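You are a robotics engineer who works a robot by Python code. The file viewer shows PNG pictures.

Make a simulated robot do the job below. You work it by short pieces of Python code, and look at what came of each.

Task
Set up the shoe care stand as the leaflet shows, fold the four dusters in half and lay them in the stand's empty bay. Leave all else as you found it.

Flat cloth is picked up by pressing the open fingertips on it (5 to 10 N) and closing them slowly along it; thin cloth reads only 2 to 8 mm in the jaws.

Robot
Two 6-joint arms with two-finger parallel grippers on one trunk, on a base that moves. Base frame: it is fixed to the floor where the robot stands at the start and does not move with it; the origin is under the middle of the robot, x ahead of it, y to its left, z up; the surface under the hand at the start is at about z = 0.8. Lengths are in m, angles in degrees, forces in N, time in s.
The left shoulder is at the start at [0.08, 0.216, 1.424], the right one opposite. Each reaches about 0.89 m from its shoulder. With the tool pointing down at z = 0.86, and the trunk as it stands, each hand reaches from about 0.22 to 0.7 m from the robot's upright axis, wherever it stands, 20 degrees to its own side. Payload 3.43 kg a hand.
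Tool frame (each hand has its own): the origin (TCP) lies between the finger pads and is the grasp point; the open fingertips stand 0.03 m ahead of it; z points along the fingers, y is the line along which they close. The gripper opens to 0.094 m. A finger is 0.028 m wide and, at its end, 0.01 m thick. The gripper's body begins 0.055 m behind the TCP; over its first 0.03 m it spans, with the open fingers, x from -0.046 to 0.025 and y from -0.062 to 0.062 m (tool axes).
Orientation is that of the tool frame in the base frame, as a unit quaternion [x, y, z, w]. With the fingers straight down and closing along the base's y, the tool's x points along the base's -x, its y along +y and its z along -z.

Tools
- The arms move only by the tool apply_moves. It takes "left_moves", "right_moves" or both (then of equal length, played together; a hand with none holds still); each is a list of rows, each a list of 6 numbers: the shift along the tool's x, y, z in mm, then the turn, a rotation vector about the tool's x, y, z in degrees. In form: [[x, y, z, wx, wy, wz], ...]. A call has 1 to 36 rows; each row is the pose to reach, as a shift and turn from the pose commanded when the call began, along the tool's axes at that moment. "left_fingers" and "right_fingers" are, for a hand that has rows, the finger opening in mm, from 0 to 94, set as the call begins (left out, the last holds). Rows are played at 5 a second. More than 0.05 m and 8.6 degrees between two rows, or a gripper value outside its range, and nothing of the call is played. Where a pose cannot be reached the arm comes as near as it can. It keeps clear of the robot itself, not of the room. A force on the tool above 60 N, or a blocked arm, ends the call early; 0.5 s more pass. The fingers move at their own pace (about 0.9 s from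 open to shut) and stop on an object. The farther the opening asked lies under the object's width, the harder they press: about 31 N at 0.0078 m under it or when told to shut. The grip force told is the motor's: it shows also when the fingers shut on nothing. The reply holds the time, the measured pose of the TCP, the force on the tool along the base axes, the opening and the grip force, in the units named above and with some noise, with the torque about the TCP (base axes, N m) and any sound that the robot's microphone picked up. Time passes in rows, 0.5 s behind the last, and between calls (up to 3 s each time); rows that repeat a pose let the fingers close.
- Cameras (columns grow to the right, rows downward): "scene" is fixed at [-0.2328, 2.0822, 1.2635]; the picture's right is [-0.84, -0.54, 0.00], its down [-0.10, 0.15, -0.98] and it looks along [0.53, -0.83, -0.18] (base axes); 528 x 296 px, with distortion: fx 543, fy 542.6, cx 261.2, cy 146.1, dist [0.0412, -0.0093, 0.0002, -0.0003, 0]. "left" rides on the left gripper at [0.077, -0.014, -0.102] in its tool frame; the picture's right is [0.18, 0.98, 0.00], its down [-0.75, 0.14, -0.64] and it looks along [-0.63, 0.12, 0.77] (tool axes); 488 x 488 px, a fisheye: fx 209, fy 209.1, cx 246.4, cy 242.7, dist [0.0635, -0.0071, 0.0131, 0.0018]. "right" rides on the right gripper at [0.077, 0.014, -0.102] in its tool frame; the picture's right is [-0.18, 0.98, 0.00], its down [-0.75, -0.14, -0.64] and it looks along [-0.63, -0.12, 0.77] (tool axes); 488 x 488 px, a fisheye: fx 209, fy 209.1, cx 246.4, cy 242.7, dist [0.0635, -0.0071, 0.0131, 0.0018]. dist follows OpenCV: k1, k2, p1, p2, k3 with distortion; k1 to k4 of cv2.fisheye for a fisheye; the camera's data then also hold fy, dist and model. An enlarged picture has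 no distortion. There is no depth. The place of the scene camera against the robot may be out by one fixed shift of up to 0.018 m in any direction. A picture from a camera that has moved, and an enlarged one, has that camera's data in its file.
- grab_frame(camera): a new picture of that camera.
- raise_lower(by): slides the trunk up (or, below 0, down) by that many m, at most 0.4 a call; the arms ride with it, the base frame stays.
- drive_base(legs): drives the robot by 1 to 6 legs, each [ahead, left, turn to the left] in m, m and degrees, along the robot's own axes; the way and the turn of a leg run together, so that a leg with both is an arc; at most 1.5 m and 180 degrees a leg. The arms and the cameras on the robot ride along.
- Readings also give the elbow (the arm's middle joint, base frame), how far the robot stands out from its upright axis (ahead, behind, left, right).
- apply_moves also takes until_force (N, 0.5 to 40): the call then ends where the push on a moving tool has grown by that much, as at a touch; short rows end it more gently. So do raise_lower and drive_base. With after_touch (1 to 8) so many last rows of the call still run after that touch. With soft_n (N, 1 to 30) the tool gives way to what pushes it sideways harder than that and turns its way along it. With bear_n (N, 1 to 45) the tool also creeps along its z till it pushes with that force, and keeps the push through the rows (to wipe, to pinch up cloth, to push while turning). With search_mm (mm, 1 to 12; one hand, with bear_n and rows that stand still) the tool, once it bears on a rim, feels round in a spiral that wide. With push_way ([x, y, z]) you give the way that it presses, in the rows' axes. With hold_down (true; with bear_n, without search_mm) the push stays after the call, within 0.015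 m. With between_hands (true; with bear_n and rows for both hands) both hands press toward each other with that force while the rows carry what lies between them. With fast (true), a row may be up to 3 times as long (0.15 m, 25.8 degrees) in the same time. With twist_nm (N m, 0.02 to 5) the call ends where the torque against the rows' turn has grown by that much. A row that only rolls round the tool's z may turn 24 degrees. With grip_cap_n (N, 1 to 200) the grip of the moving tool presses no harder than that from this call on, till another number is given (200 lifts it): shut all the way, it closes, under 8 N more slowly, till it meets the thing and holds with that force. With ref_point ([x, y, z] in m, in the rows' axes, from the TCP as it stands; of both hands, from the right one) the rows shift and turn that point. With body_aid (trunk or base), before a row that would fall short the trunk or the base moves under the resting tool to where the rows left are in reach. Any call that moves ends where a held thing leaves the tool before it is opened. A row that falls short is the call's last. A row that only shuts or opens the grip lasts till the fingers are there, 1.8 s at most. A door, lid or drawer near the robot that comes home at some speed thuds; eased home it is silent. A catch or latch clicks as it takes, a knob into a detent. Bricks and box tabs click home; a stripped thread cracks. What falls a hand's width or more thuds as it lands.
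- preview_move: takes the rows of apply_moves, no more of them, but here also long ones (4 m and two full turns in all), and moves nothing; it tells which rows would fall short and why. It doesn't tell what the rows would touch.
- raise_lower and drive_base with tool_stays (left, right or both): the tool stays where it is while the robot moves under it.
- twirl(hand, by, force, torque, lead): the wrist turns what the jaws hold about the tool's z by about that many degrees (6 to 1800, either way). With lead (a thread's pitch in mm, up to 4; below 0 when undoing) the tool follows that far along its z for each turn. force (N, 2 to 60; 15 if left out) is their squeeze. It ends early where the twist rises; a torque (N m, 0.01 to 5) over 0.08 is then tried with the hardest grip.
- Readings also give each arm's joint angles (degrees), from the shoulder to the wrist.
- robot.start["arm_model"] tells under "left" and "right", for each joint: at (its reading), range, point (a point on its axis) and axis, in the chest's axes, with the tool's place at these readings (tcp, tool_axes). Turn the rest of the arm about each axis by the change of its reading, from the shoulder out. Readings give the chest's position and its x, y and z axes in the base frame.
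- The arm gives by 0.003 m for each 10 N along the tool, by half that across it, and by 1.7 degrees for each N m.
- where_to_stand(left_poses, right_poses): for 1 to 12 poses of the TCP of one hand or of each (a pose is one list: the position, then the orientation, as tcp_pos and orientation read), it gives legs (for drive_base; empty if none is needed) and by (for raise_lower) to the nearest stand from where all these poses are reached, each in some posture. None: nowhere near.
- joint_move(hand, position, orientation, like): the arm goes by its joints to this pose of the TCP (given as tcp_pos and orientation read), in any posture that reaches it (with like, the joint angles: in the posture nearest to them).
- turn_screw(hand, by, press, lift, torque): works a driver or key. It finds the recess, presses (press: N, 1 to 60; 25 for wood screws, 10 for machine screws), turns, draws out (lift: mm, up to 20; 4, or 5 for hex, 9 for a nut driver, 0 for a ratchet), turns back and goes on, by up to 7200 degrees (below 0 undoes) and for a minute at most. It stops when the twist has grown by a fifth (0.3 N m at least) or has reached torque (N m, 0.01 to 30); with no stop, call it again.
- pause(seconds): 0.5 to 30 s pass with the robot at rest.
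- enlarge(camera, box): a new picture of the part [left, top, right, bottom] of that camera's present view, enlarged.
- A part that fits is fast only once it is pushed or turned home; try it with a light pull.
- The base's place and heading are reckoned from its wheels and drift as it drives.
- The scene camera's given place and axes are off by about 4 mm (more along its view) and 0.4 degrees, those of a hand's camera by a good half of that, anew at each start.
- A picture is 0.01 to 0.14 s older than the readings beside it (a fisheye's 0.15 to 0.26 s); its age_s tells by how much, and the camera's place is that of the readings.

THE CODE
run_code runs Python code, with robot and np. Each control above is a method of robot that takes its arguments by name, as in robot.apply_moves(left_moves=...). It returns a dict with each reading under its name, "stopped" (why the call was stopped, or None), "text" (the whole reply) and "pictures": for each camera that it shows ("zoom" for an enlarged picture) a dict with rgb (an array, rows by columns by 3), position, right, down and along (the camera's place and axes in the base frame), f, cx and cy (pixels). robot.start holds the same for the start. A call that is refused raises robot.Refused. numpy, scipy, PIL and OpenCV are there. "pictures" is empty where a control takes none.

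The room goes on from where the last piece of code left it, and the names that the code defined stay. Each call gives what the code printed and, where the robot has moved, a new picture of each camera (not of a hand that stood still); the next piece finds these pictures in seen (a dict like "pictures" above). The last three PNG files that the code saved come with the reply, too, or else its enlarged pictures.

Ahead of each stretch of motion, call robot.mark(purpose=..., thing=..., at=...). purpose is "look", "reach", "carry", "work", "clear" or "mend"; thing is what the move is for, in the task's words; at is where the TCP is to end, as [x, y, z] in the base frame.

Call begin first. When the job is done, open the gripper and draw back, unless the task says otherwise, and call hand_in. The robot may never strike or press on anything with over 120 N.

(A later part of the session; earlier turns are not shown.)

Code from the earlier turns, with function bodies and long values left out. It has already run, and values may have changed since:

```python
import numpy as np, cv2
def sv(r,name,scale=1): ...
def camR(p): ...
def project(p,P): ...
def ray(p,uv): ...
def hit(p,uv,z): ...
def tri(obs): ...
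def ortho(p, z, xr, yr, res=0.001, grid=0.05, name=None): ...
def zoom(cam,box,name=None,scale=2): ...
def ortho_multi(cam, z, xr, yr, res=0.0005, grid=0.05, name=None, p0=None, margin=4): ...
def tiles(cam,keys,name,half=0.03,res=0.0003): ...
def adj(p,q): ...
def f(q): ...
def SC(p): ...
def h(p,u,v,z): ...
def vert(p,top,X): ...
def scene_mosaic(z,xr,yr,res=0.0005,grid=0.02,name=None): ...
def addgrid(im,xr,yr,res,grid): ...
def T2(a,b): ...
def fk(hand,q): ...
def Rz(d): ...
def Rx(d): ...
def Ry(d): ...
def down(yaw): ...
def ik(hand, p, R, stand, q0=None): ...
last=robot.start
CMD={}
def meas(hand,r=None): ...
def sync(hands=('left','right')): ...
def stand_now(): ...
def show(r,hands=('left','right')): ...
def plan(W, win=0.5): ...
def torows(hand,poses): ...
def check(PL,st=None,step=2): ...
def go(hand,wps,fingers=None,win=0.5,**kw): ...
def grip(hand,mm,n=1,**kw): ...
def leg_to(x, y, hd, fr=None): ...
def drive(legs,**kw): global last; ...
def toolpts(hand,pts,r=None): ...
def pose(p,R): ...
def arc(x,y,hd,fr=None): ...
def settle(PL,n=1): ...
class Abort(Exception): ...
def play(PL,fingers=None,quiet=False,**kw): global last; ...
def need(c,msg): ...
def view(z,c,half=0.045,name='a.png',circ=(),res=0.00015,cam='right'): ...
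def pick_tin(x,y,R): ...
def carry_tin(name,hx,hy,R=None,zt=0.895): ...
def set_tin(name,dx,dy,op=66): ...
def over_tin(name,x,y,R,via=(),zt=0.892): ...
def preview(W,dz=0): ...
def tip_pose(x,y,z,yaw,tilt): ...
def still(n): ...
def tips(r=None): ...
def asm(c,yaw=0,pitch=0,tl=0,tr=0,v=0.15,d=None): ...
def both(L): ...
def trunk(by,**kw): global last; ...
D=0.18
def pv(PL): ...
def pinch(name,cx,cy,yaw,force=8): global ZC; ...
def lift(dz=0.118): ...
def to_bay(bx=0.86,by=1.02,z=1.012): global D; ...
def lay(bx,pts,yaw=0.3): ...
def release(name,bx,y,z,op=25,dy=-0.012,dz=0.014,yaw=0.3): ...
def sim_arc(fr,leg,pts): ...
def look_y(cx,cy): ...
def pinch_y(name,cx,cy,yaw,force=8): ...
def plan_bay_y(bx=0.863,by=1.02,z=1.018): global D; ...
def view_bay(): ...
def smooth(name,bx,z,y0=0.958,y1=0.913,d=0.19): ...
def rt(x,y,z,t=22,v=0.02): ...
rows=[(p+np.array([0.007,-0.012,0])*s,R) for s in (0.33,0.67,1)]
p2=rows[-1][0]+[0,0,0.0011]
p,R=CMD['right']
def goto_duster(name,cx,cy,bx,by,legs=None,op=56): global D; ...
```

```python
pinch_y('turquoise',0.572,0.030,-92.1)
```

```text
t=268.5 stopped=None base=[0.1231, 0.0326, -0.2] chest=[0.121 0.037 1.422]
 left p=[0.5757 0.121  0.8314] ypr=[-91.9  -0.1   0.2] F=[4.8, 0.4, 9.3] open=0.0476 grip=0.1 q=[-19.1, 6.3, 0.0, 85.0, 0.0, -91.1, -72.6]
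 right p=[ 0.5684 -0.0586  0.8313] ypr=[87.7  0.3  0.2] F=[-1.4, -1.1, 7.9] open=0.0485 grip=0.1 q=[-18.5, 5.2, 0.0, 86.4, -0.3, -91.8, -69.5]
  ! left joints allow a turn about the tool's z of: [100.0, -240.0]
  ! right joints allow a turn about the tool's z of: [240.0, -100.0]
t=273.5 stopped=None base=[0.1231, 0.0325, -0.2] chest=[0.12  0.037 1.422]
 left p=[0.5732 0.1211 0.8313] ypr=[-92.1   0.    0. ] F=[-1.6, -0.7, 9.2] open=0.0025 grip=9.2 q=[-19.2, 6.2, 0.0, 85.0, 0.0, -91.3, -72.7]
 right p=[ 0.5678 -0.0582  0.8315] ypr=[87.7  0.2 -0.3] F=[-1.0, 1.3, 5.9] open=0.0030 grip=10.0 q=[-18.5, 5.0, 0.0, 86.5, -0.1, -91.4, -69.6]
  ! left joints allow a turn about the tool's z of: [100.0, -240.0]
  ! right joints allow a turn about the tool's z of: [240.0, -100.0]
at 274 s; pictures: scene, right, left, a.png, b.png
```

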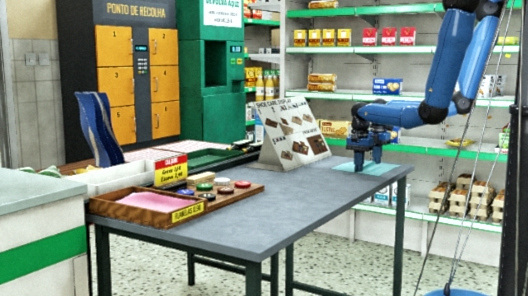

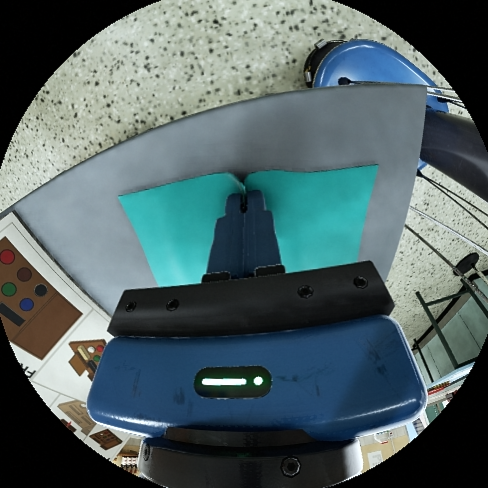

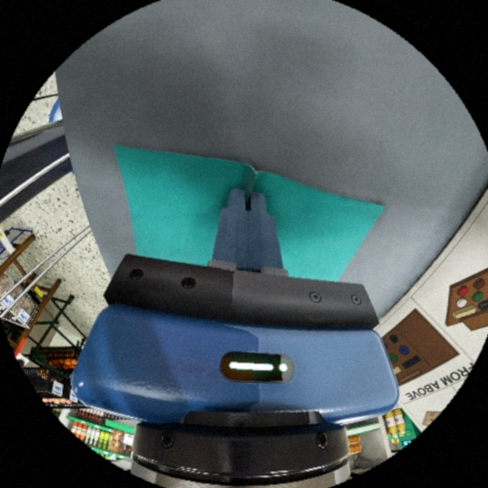

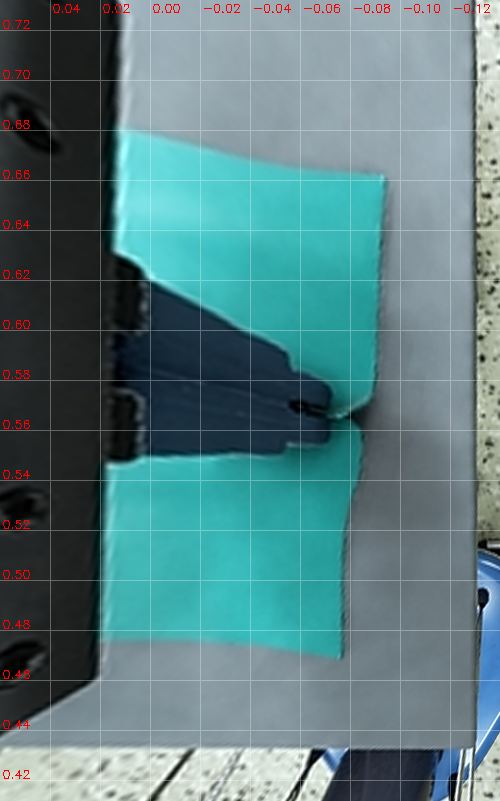

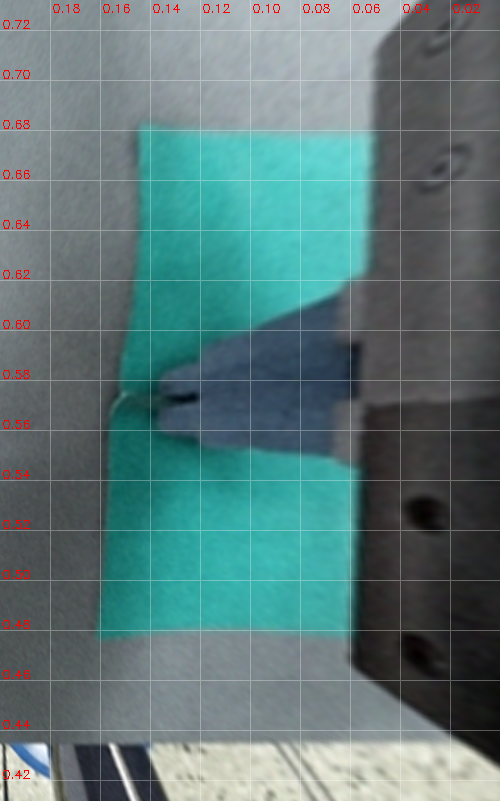

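```python
lift(0.121)
zq=zoom('scene',[300,125,430,205],'c.png')
need(last['left_opening']>0.001 and last['right_opening']>0.001,'lost')
robot.mark(purpose='carry',thing='folded turquoise duster into the bay',at=[0.95,0.917,0.878])
b=last['robot x, y, heading']
l1=arc(0.123,0.31,b[2]); l2=arc(0.2435,0.688,37.8,fr=[0.123,0.31,b[2]])
drive([l1,l2])
_=ortho_multi('right',0.8445,(0.69,1.03),(0.84,1.08),0.0004,0.01,'a.png')
```

```text
t=276.7 stopped=None base=[0.1231, 0.0326, -0.2] chest=[0.122 0.037 1.422]
 left p=[0.5752 0.1213 0.9533] ypr=[-92.1  -0.2   0. ] F=[0.9, -1.0, -0.8] open=0.0023 grip=19.2 q=[-19.1, 8.1, 0.0, 105.0, 0.1, -113.0, -72.7]
 right p=[ 0.5695 -0.0587  0.9527] ypr=[87.9  0.2  0.1] F=[0.5, 0.2, -0.8] open=0.0025 grip=19.1 q=[-18.5, 7.1, 0.0, 106.1, -0.2, -113.4, -69.7]
  ! left joints allow a turn about the tool's z of: [100.0, -240.0]
  ! right joints allow a turn about the tool's z of: [240.0, -100.0]
t=282.1 stopped=None base=[0.2372, 0.6803, 37.5] chest=[0.241 0.676 1.422]
 left p=[0.5472 1.0213 0.9538] ypr=[-54.4   0.    0. ] F=[0.4, 1.8, 0.7] open=0.0023 grip=18.1 q=[-19.1, 8.1, 0.0, 104.9, 0.1, -113.0, -72.7]
 right p=[0.6529 0.8755 0.9526] ypr=[ 1.256e+02  1.000e-01 -1.000e-01] F=[1.1, 1.2, -0.7] open=0.0025 grip=18.8 q=[-18.4, 7.1, 0.0, 106.1, -0.2, -113.3, -69.7]
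at 283 s; pictures: scene, right, left, c.png, a.png
```

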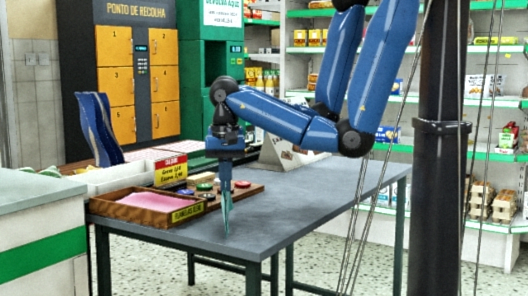

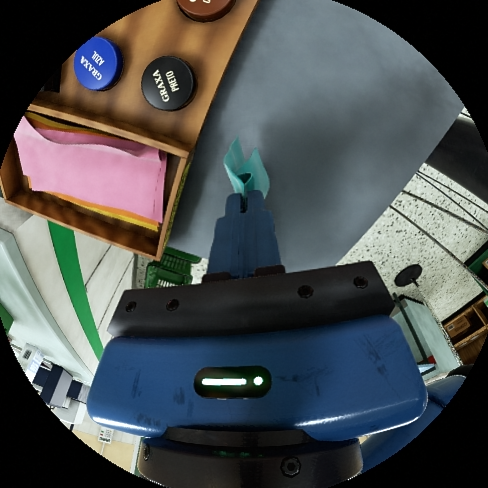

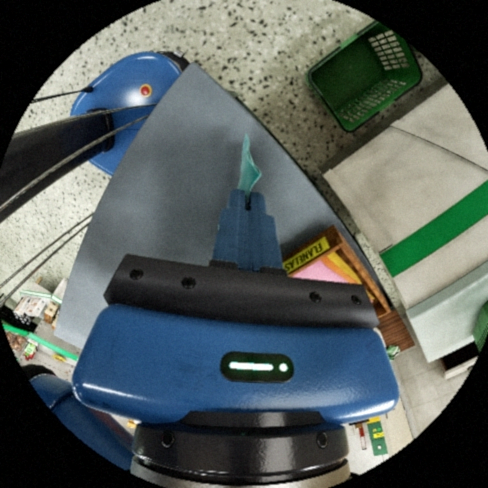

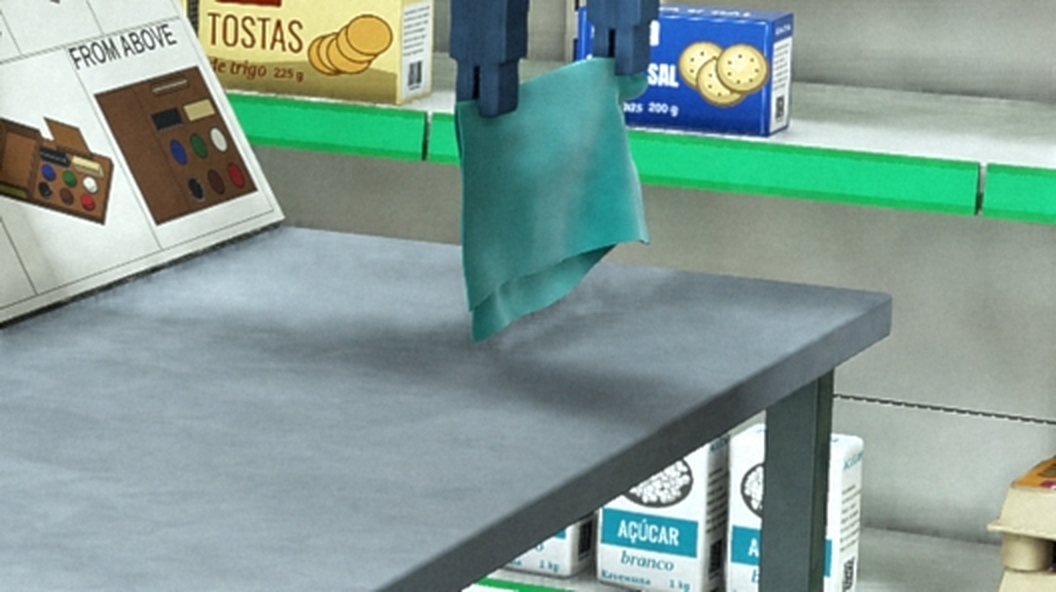

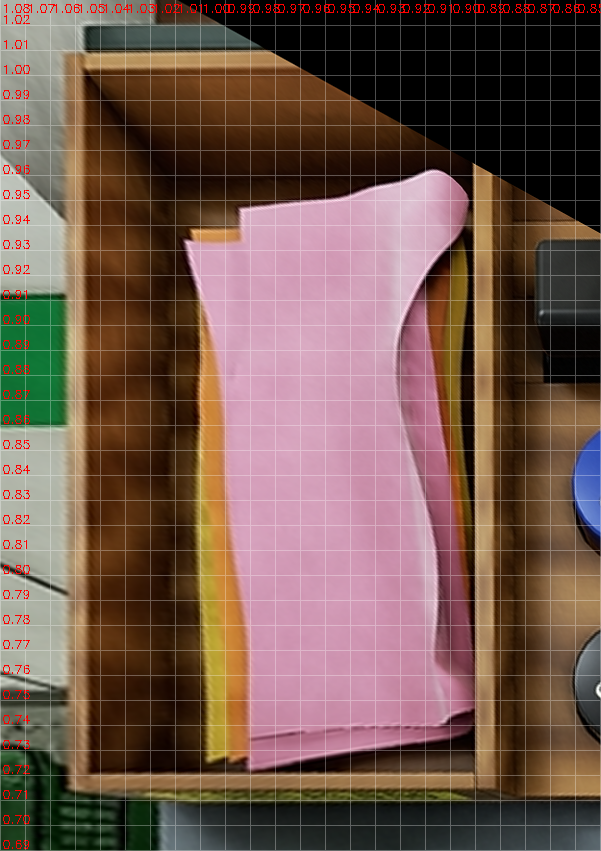

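```python
PL=plan_bay_y(0.8615,1.024,1.024); play(settle(PL,1)); zA=view_bay()
zB=zoom('right',[200,110,330,240],'a.png')
zC=zoom('left',[185,105,305,225],'b.png')
```

```text
[0.60007669 0.94838628 0.92320003] -54.05055209676764 0.18014122569917704
check left 18 rows; worst 0.0 qmin [ -29.    7.    0.   59.  -10. -113.  -73.] qmax [ -19.   47.    0.  114.   -0. -105.  -11.] elbow zmin 1.07
check right 18 rows; worst 0.0 qmin [ -19.    7.    0.   48.   -6. -113. -148.] qmax [  4.  50.   0. 113.  28. -79. -70.] elbow zmin 1.07
every row is in reach
t=287.8 stopped=None base=[0.2372, 0.6806, 37.5] chest=[0.241 0.679 1.422]
 left p=[0.7715 1.0204 1.053 ] ypr=[ 0.2 -0.4  9.9] F=[2.4, 0.6, 0.1] open=0.0023 grip=18.5 q=[-29.3, 46.6, 0.0, 60.0, -10.1, -104.6, -10.7]
 right p=[0.9512 1.0097 1.0482] ypr=[ 1.80e+02  1.00e-01 -3.27e+01] F=[0.1, -0.4, -1.2] open=0.0025 grip=18.6 q=[3.9, 49.4, 0.0, 48.5, 27.2, -79.6, -147.1]
  ! left joints allow a turn about the tool's z of: [160.0, -180.0]
  ! right joints allow a turn about the tool's z of: [320.0, -20.0]
at 288 s; pictures: scene, right, left, c.png, a.png, b.png
```

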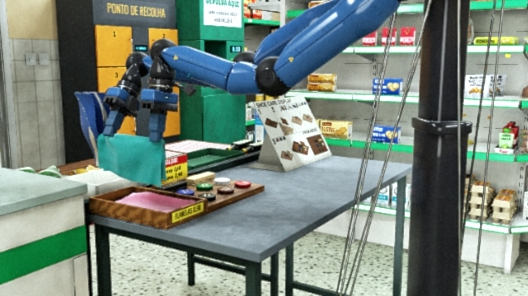

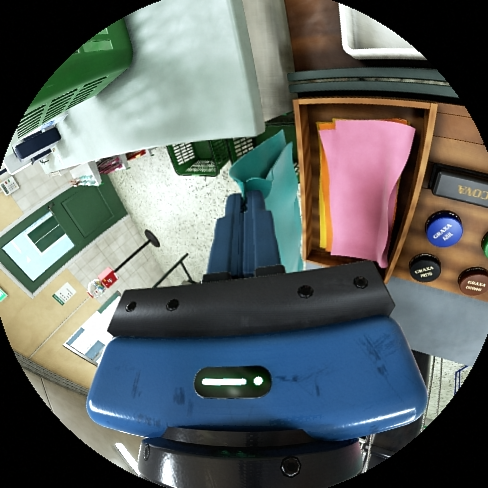

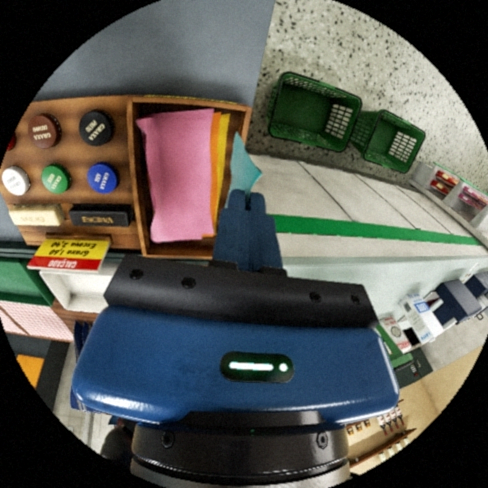

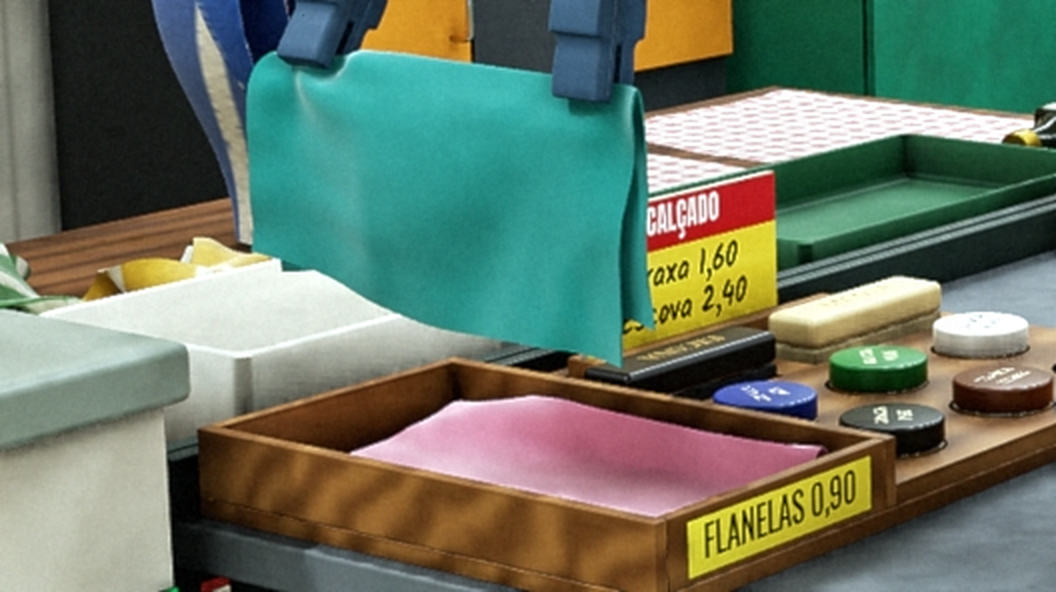

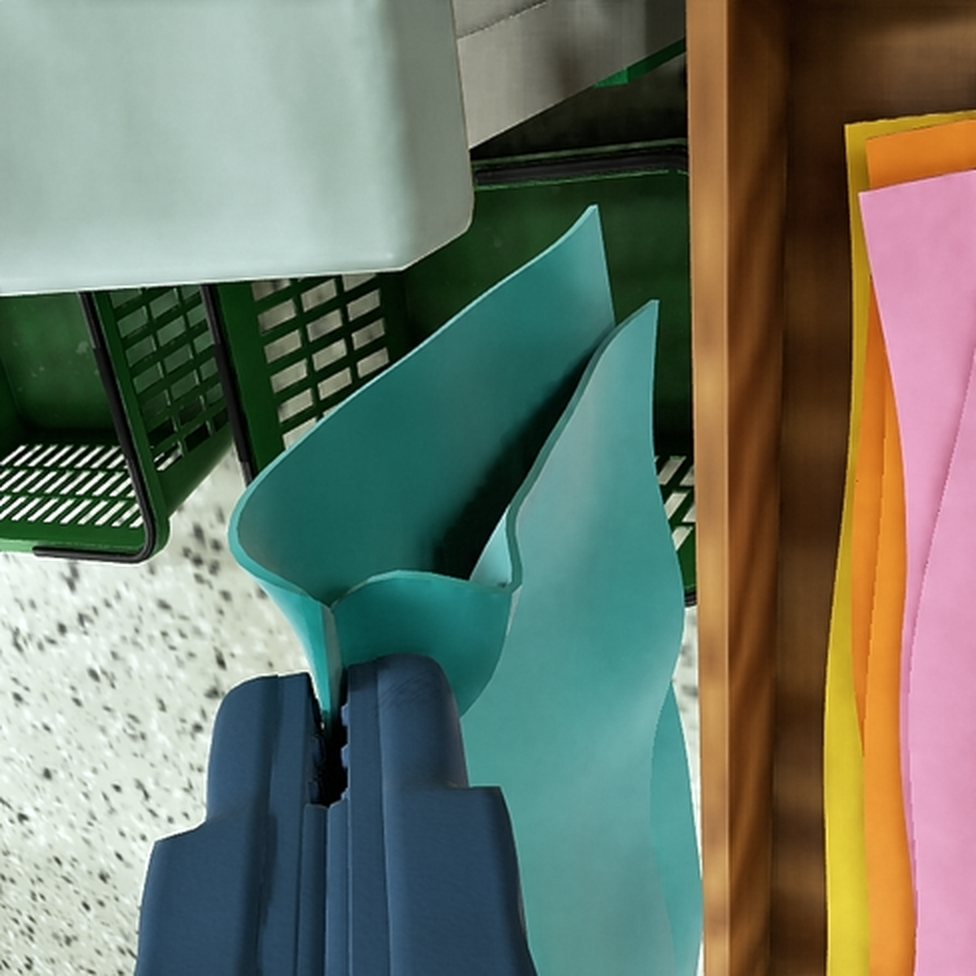

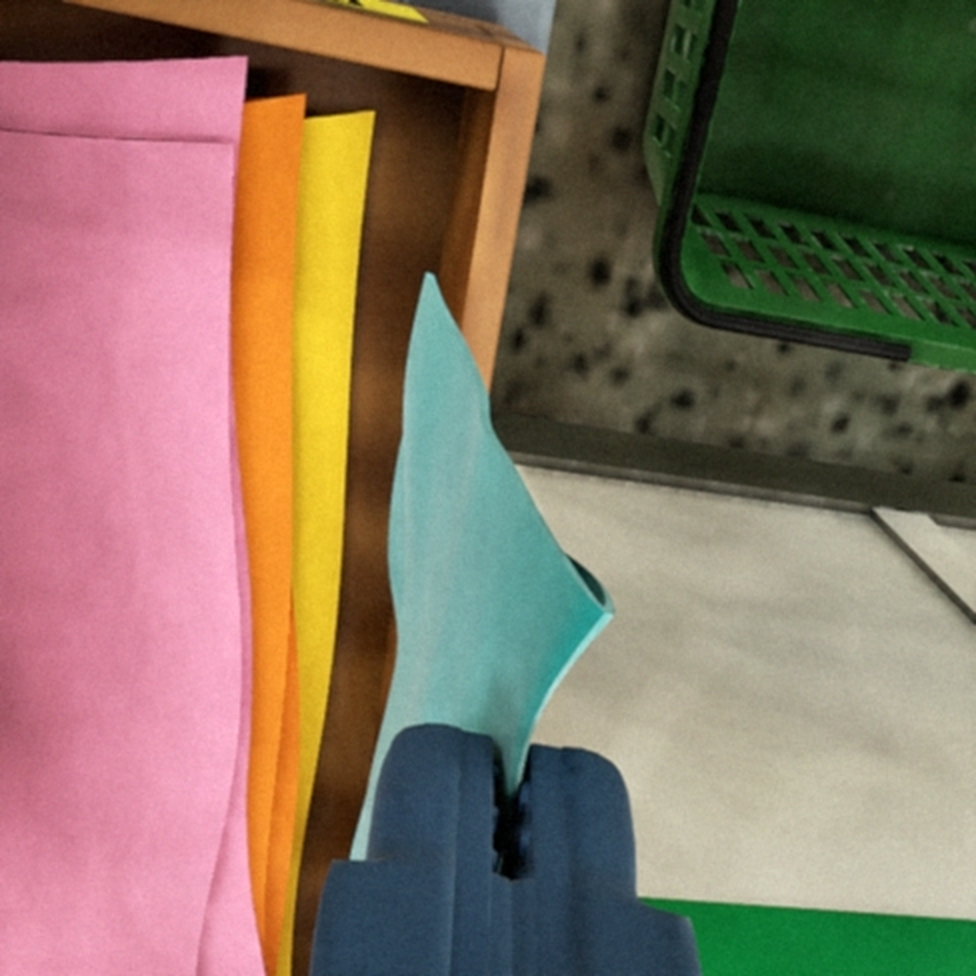

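```python
for uv in [(592,208),(654,302),(684,620),(700,880)]:
    print([hit(zB,(uv[0]/2,uv[1]/2),z).round(3) for z in (0.91,0.925)])
print('wall inner top',hit(zB,(727/2,300/2),0.8445).round(4),hit(zC,(490/2,90/2),0.8445).round(4))
print([hit(zC,(430/2,273/2),z).round(3) for z in (0.91,0.925)])
for uv in [(254,252),(400,315),(622,364),(654,328)]:
    r=ray(SC(zA),(uv[0]/2,uv[1]/2)); o=SC(zA)['position']; print((o+r*(1.045-o[1])/r[1]).round(3))
```

```text
[array([0.983, 1.044, 0.91 ]), array([0.986, 1.037, 0.925])]
[array([0.969, 1.034, 0.91 ]), array([0.973, 1.028, 0.925])]
[array([0.915, 1.03 , 0.91 ]), array([0.923, 1.024, 0.925])]
[array([0.857, 1.028, 0.91 ]), array([0.869, 1.022, 0.925])]
wall inner top [0.9509 1.0466 0.8445] [0.7208 1.0456 0.8445]
[array([0.739, 1.029, 0.91 ]), array([0.736, 1.026, 0.925])]
[0.986 1.045 0.93 ]
[0.887 1.045 0.912]
[0.748 1.045 0.907]
[0.728 1.045 0.926]
at 288 s; pictures: none, as the robot has not moved
```

```python
trunk(-0.08)
zA=lay(0.8615,[(1.014,0.925),(0.977,0.886),(0.944,0.856),(0.931,0.846)])
```

```text
t=289.5 stopped=None base=[0.2372, 0.6807, 37.5] chest=[0.241 0.679 1.342]
 left p=[0.7717 1.0204 0.9737] ypr=[ 0.2 -0.2  9.9] F=[1.3, 2.8, 0.1] open=0.0023 grip=18.5 q=[-29.3, 46.7, 0.0, 59.9, -10.1, -104.6, -10.7]
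 right p=[0.9514 1.0102 0.969 ] ypr=[-1.799e+02  1.000e-01 -3.260e+01] F=[1.0, -0.6, -0.8] open=0.0025 grip=19.1 q=[3.9, 49.5, 0.0, 48.3, 27.2, -79.5, -147.1]
check left 16 rows; worst 0.0 qmin [ -39.   44.    0.   46.  -12. -104.  -10.] qmax [-29.  47.   0.  59. -10. -91.   2.] elbow zmin 1.11
check right 16 rows; worst 0.0 qmin [   4.   43.    0.   47.   20.  -79. -153.] qmax [   8.   49.    0.   48.   27.  -79. -147.] elbow zmin 1.10
every row is in reach
t=293.8 stopped=None base=[0.2372, 0.6806, 37.5] chest=[0.241 0.68  1.342]
 left p=[0.7707 0.9246 0.8742] ypr=[ 0.6  0.2 12.2] F=[1.6, 2.2, 1.8] open=0.0023 grip=19.1 q=[-39.2, 44.8, 0.0, 45.2, -12.2, -90.7, 2.2]
 right p=[0.9513 0.9208 0.8728] ypr=[-179.5   -0.2  -22.1] F=[-1.0, 0.8, -0.7] open=0.0025 grip=18.7 q=[8.5, 42.9, 0.0, 46.6, 19.8, -79.4, -153.4]
  ! left joints allow a turn about the tool's z of: [170.0, -170.0]
  ! right joints allow a turn about the tool's z of: [320.0, -10.0]
[array([0.77054881, 0.93092566, 0.84487487]), array([0.95107717, 0.93210888, 0.84501404])]
at 294 s; pictures: scene, right, left, a.png, b.png, c.png
```

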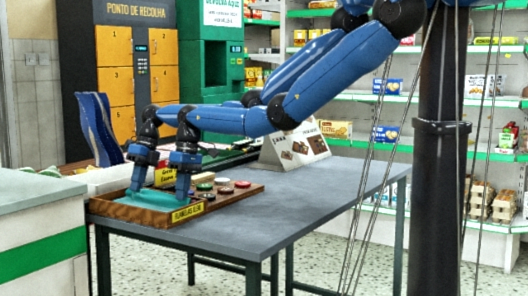

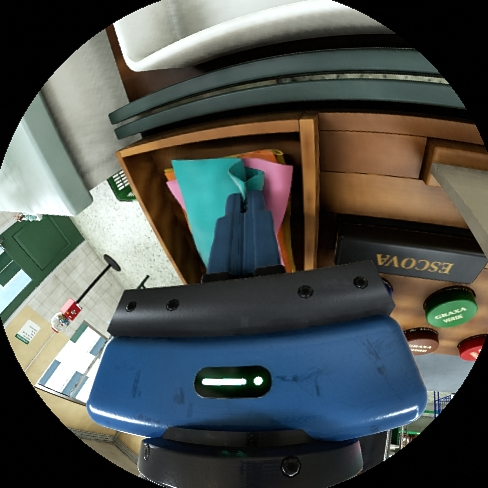

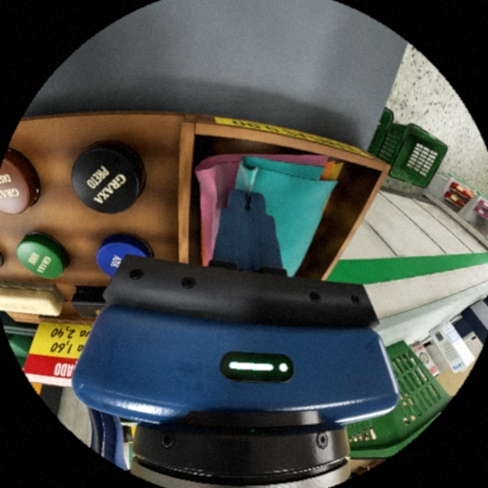

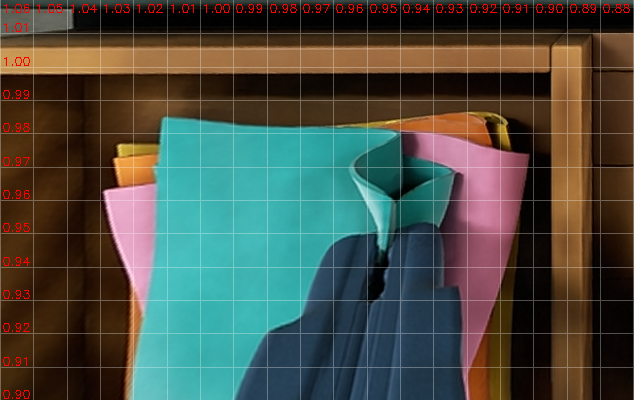

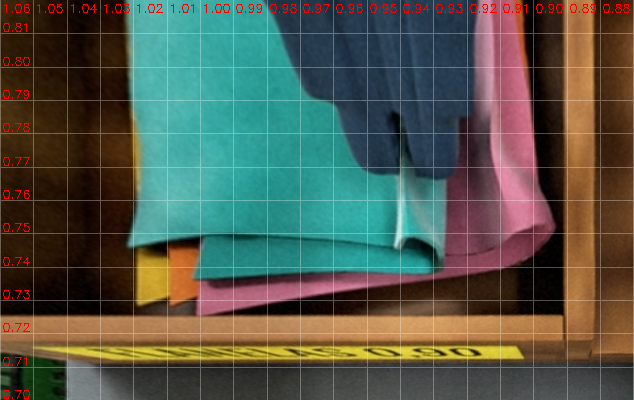

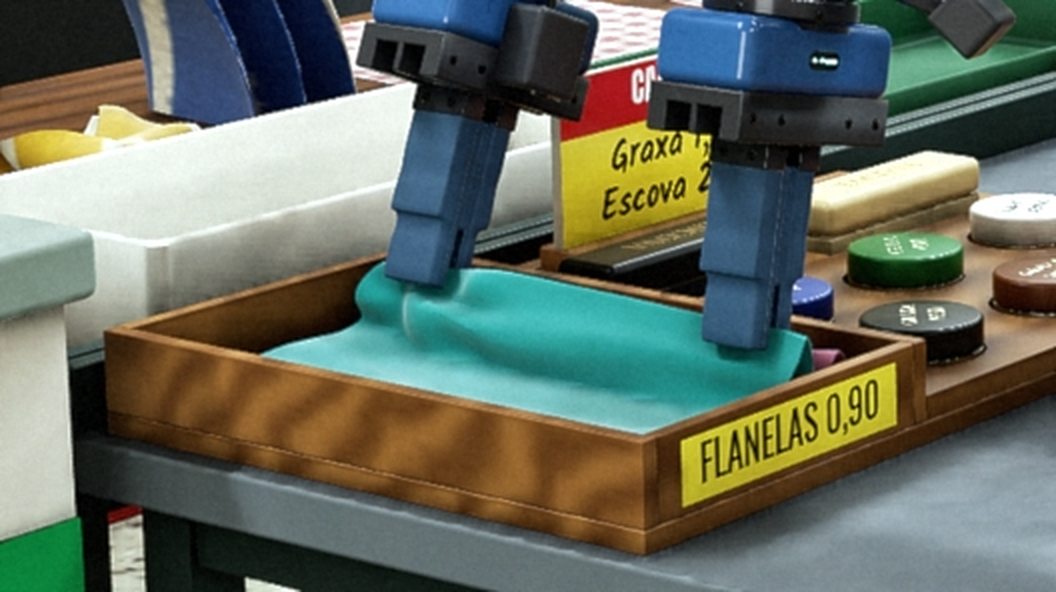

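```python
PL=plan(both([asm((0.8615,0.924,0.841),0.3,0,12,22,0.03),asm((0.8615,0.918,0.839),0.3,0,12,22,0.03)]),0.2); check(PL); play(PL)
release('turquoise',0.8615,0.918,0.839,op=17,dy=-0.004,dz=0.014)
```

```text
check left 4 rows; worst 0.0 qmin [-40.  45.   0.  43. -12. -90.   2.] qmax [-39.  45.   0.  45. -12. -89.   3.] elbow zmin 1.11
check right 4 rows; worst 0.0 qmin [   9.   41.    0.   47.   20.  -80. -154.] qmax [  10.   43.    0.   48.   20.  -79. -153.] elbow zmin 1.09
t=294.8 stopped=None base=[0.2372, 0.6806, 37.5] chest=[0.241 0.679 1.342]
 left p=[0.7711 0.912  0.8675] ypr=[ 0.6  0.2 12.2] F=[2.6, 1.9, 1.2] open=0.0023 grip=19.2 q=[-40.4, 45.4, 0.0, 43.0, -12.2, -89.3, 3.7]
 right p=[0.9515 0.9078 0.8662] ypr=[-179.5   -0.2  -22.3] F=[-0.4, 0.7, -0.1] open=0.0025 grip=19.0 q=[9.7, 41.5, 0.0, 48.1, 20.0, -79.7, -154.5]
  ! left joints allow a turn about the tool's z of: [170.0, -160.0]
  ! right joints allow a turn about the tool's z of: [320.0, -10.0]
t=296.6 stopped=None base=[0.2372, 0.6806, 37.5] chest=[0.241 0.679 1.342]
 left p=[0.771  0.9071 0.8815] ypr=[ 0.5  0.2 12.2] F=[0.4, -0.4, -0.4] open=0.0173 grip=0.0 q=[-40.9, 44.9, 0.0, 46.3, -12.2, -92.3, 3.5]
 right p=[0.9518 0.9029 0.8791] ypr=[-179.5   -0.2  -22.3] F=[0.4, -0.4, -0.5] open=0.0166 grip=0.1 q=[10.1, 40.7, 0.0, 51.9, 19.9, -82.7, -153.8]
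  ! left joints allow a turn about the tool's z of: [170.0, -160.0]
  ! right joints allow a turn about the tool's z of: [320.0, -10.0]
t=298.3 stopped=None base=[0.2371, 0.6806, 37.5] chest=[0.241 0.679 1.422]
 left p=[0.7712 0.9072 0.961 ] ypr=[ 0.6  0.3 12.2] F=[1.6, 0.5, 0.6] open=0.0173 grip=0.0 q=[-40.9, 45.0, 0.0, 46.1, -12.2, -92.2, 3.5]
 right p=[0.9516 0.9028 0.9594] ypr=[-179.5   -0.2  -22.3] F=[0.9, -0.6, -2.4] open=0.0166 grip=0.1 q=[10.1, 40.7, 0.0, 52.1, 19.9, -82.9, -153.8]
at 298 s; pictures: scene, right, left, c.png, a.png, b.png
```

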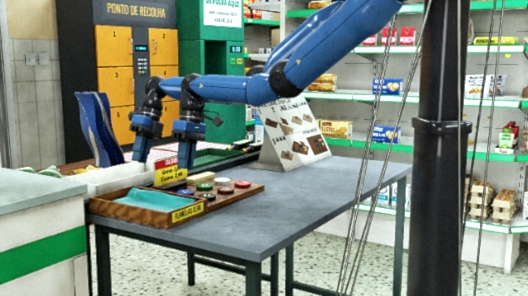

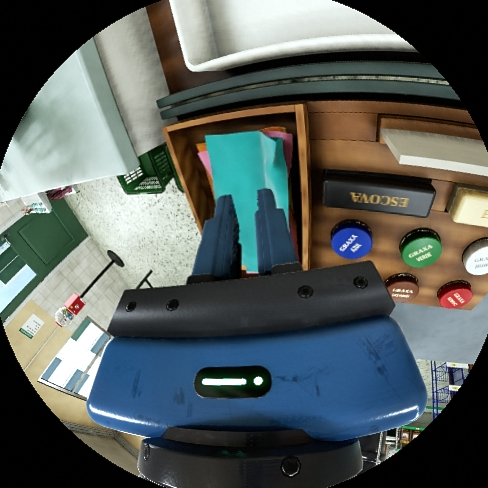

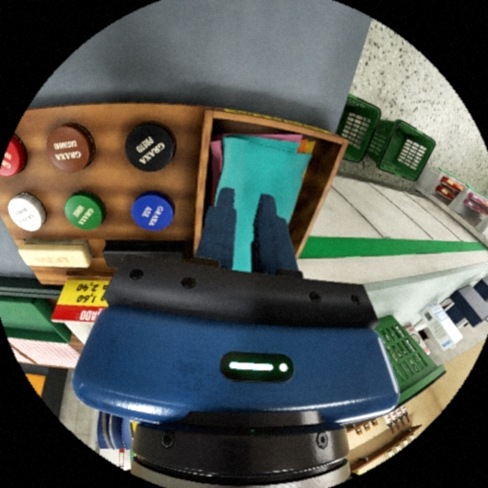

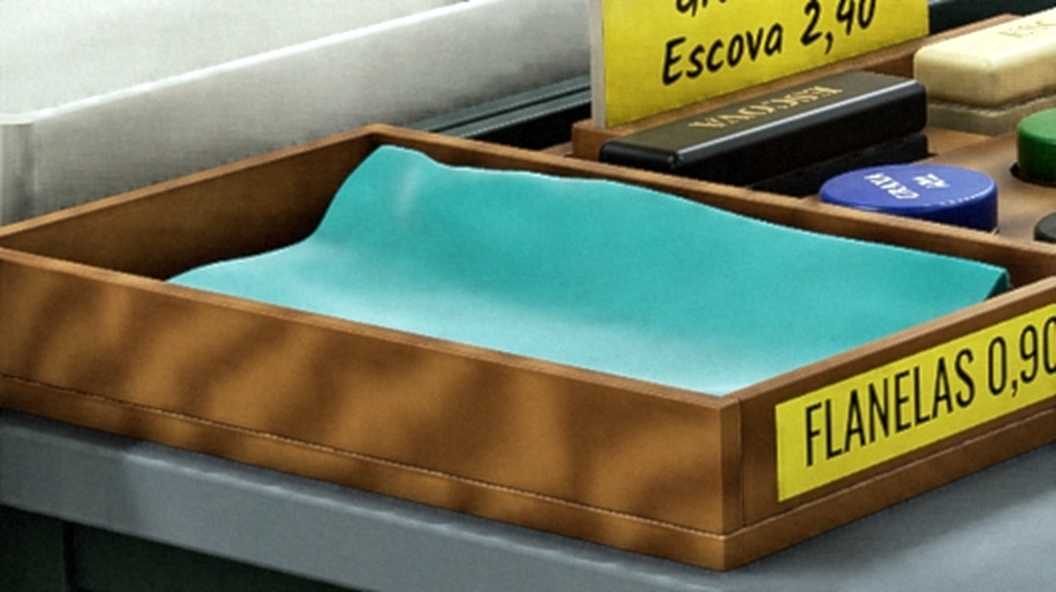

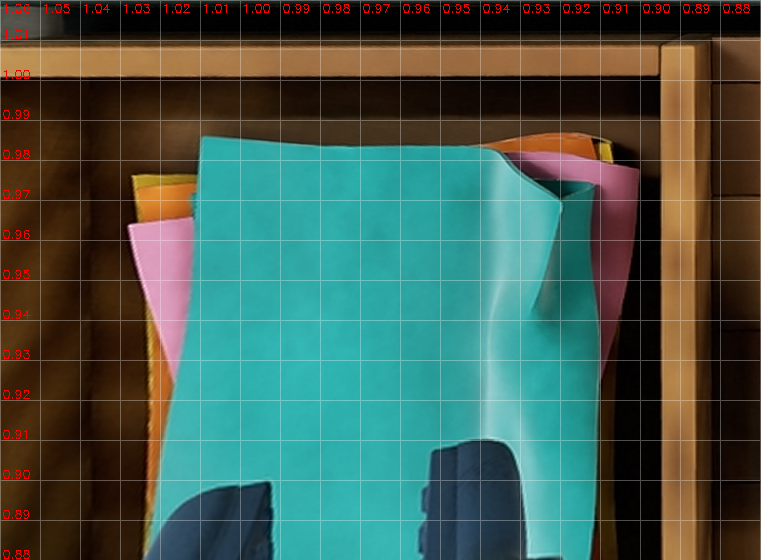

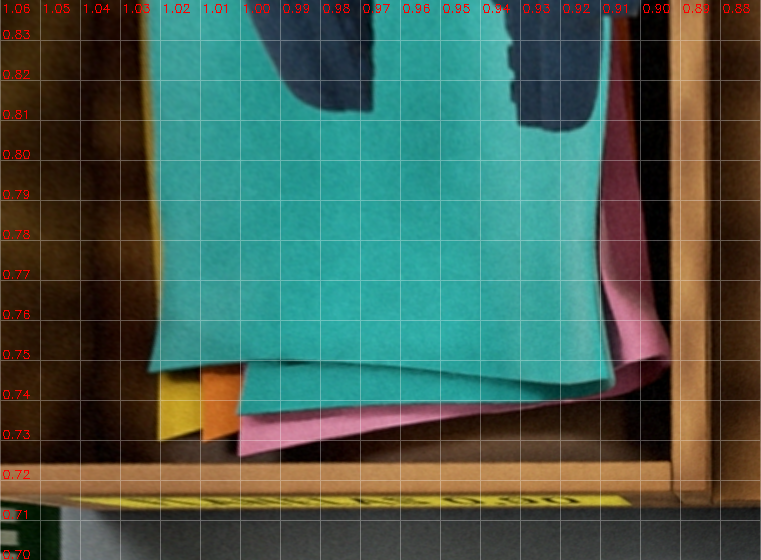

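```python
zc=zoom('scene',[95,175,200,230])
def silh(zc,uvs,y=0.927):
    for uv in uvs:
        r=ray(SC(zc),(uv[0]/2,uv[1]/2)); o=SC(zc)['position']; print(uv,(o+r*(y-o[1])/r[1]).round(3))
silh(zc,[(385,146),(450,167),(610,181),(760,223),(900,252),(1003,268)])
zb=zoom('right',[235,115,315,195],'b.png')
za=zoom('left',[195,115,275,195],'a.png')
```

```text
(385, 146) [0.974 0.927 0.848]
(450, 167) [0.947 0.927 0.845]
(610, 181) [0.882 0.927 0.85 ]
(760, 223) [0.824 0.927 0.846]
(900, 252) [0.771 0.927 0.845]
(1003, 268) [0.733 0.927 0.846]
at 298 s; pictures: b.png, a.png
```

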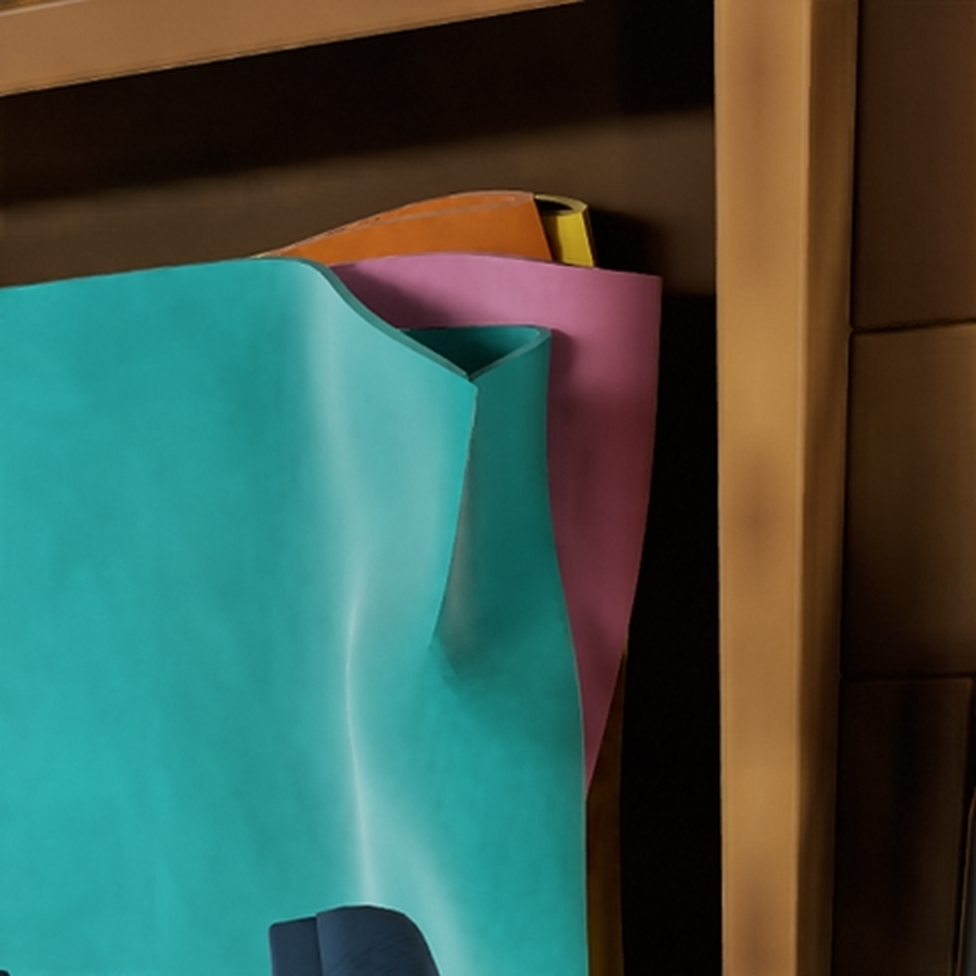

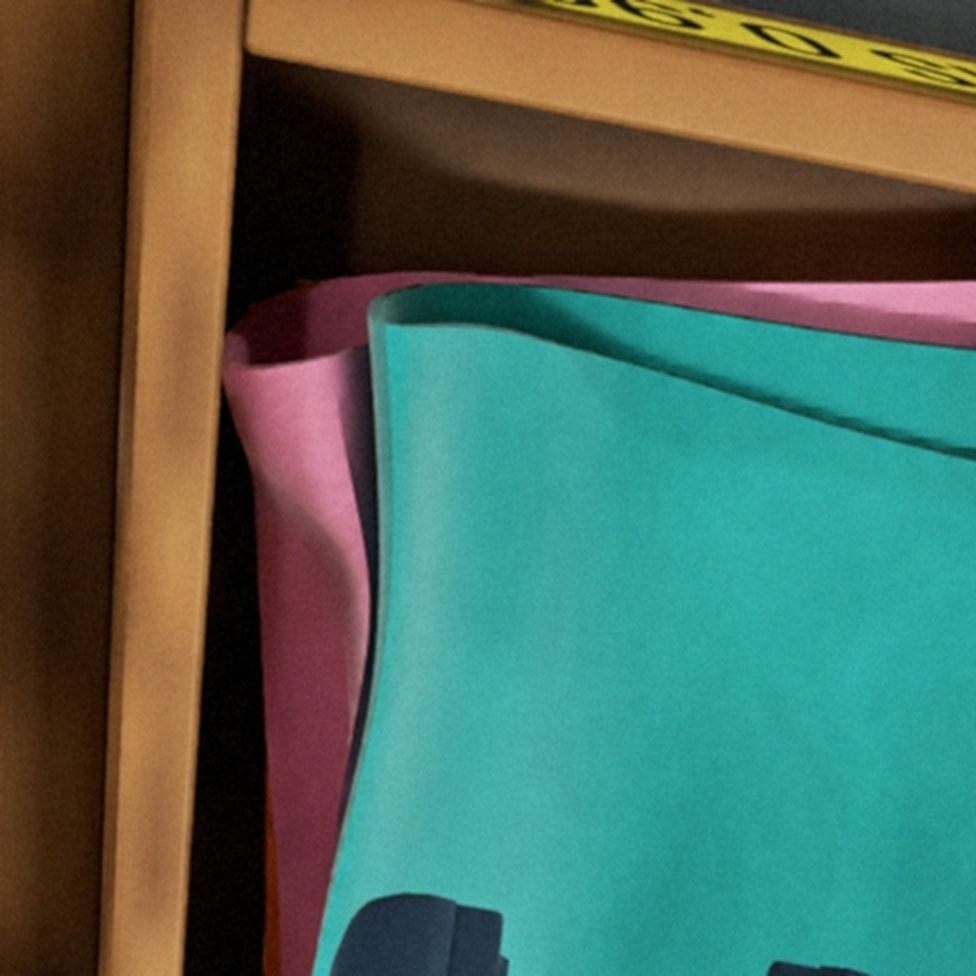

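```python
robot.mark(purpose='clear',thing='shoe care stand',at=[0.62,0.70,0.955])
PL=plan({'left':[((0.66,0.95,0.965),Rx(6)@down(5),0.18),((0.50,1.06,0.955),down(20),0.18)],
         'right':[((0.80,0.84,0.965),Rx(11)@down(160),0.18),((0.63,0.72,0.95),down(130),0.18)]},0.6); check(PL); pv(PL)
play(settle(PL,1),{'left':94,'right':94})
zc=zoom('scene',[80,150,275,235],'c.png')
_=ortho_multi('right',0.83,(0.68,1.04),(0.54,1.08),0.0005,None,'a.png')
zoom('scene',[230,85,420,215],'b.png')
```

```text
check left 14 rows; worst 0.0 qmin [ -41.    4.    0.   48.  -12. -114.   -6.] qmax [-11.  44.   0. 111.   0. -93.   3.] elbow zmin 1.06
check right 14 rows; worst 0.0 qmin [  -2.  -14.    0.   55.   -0. -114. -152.] qmax [ 10.  39.   0. 128.  20. -84. -90.] elbow zmin 1.06
every row is in reach
t=301.6 stopped=None base=[0.2372, 0.6806, 37.5] chest=[0.24  0.679 1.422]
 left p=[0.5005 1.0612 0.9551] ypr=[19.7 -0.1 -0.2] F=[2.6, 0.7, 0.5] open=0.0941 grip=0.1 q=[-11.1, 3.8, 0.0, 110.6, 0.2, -114.3, -6.7]
 right p=[0.63   0.7206 0.9504] ypr=[ 1.301e+02 -0.000e+00 -1.000e-01] F=[1.6, 0.4, -0.7] open=0.0936 grip=0.0 q=[-2.4, -14.0, 0.0, 127.7, 0.1, -113.6, -90.1]
  ! left joints allow a turn about the tool's z of: [160.0, -170.0]
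  ! right joints allow a turn about the tool's z of: [260.0, -80.0]
at 302 s; pictures: scene, right, left, c.png, a.png, b.png
```

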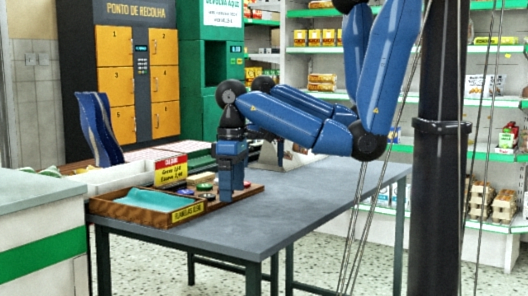

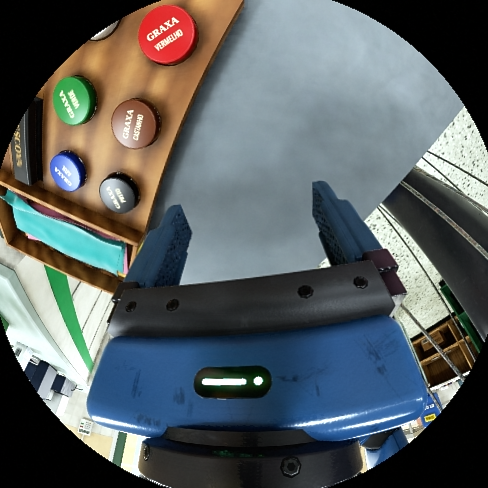

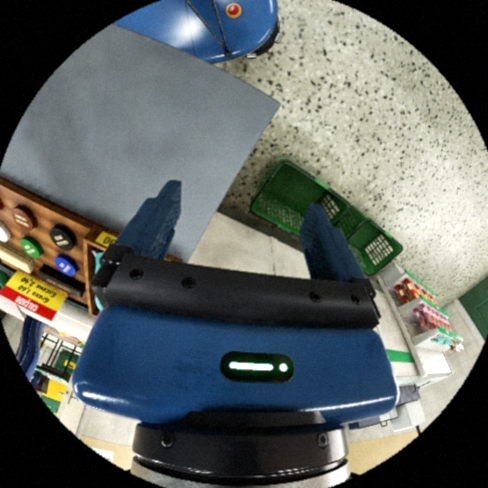

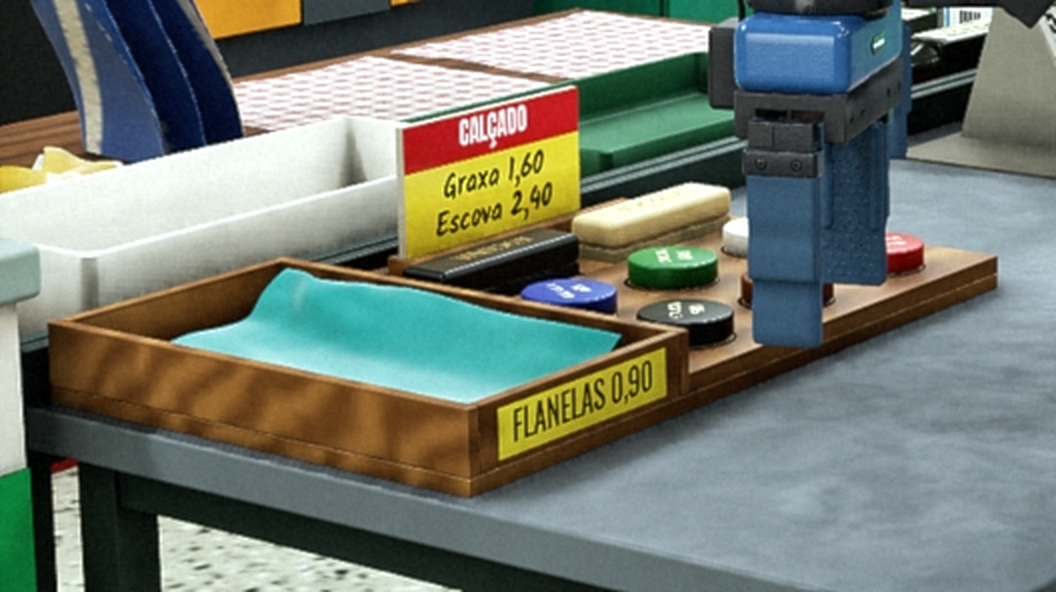

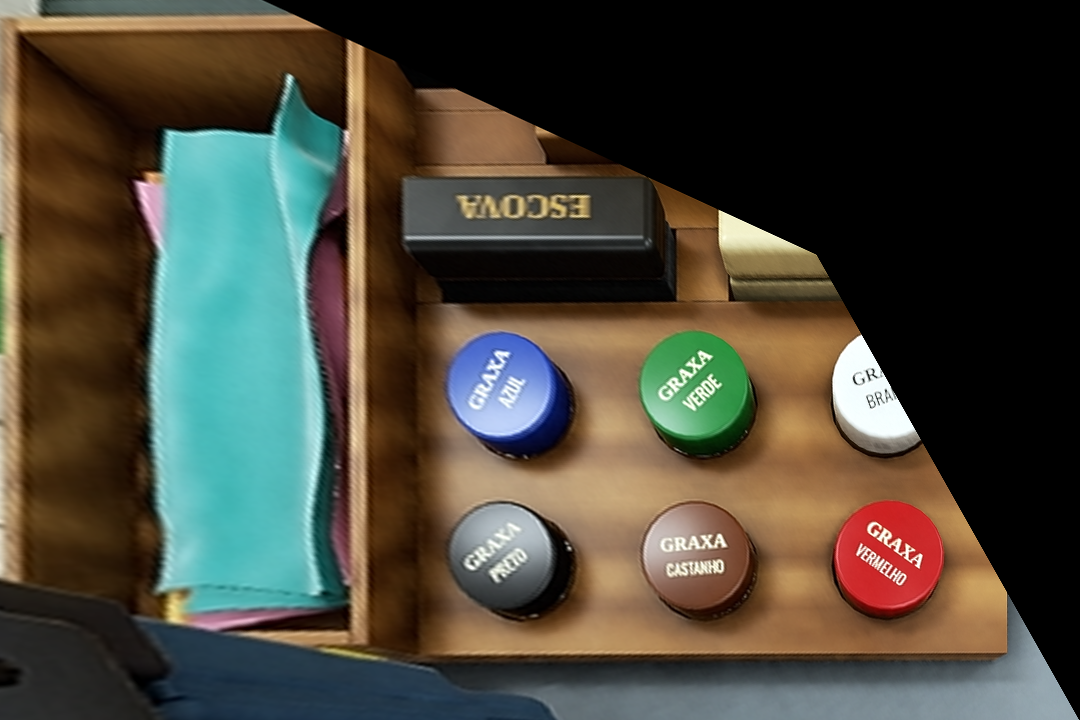

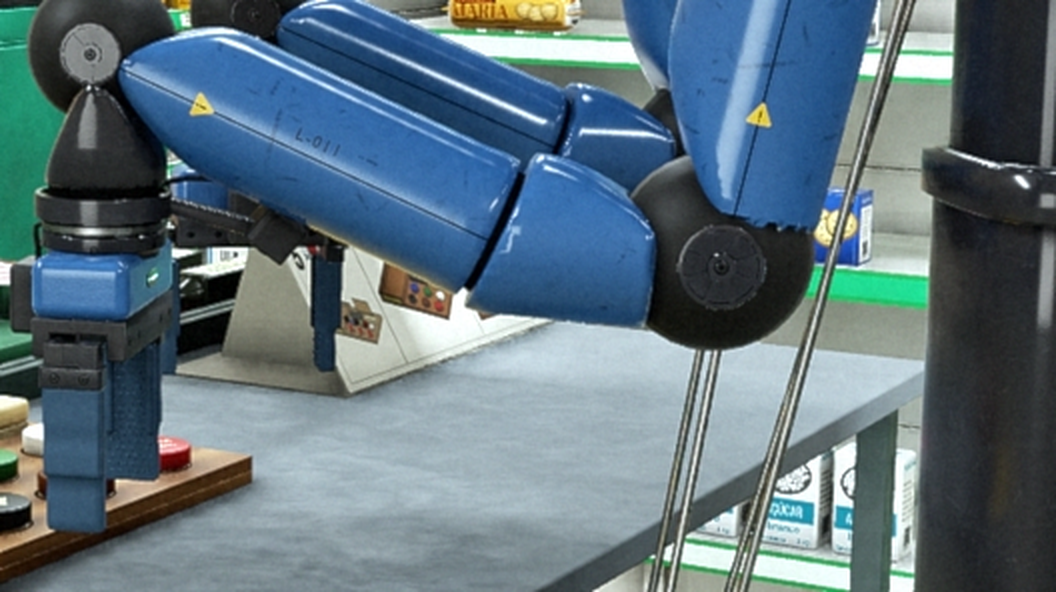

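Request:
hand_in()

```text
Handed in.
```

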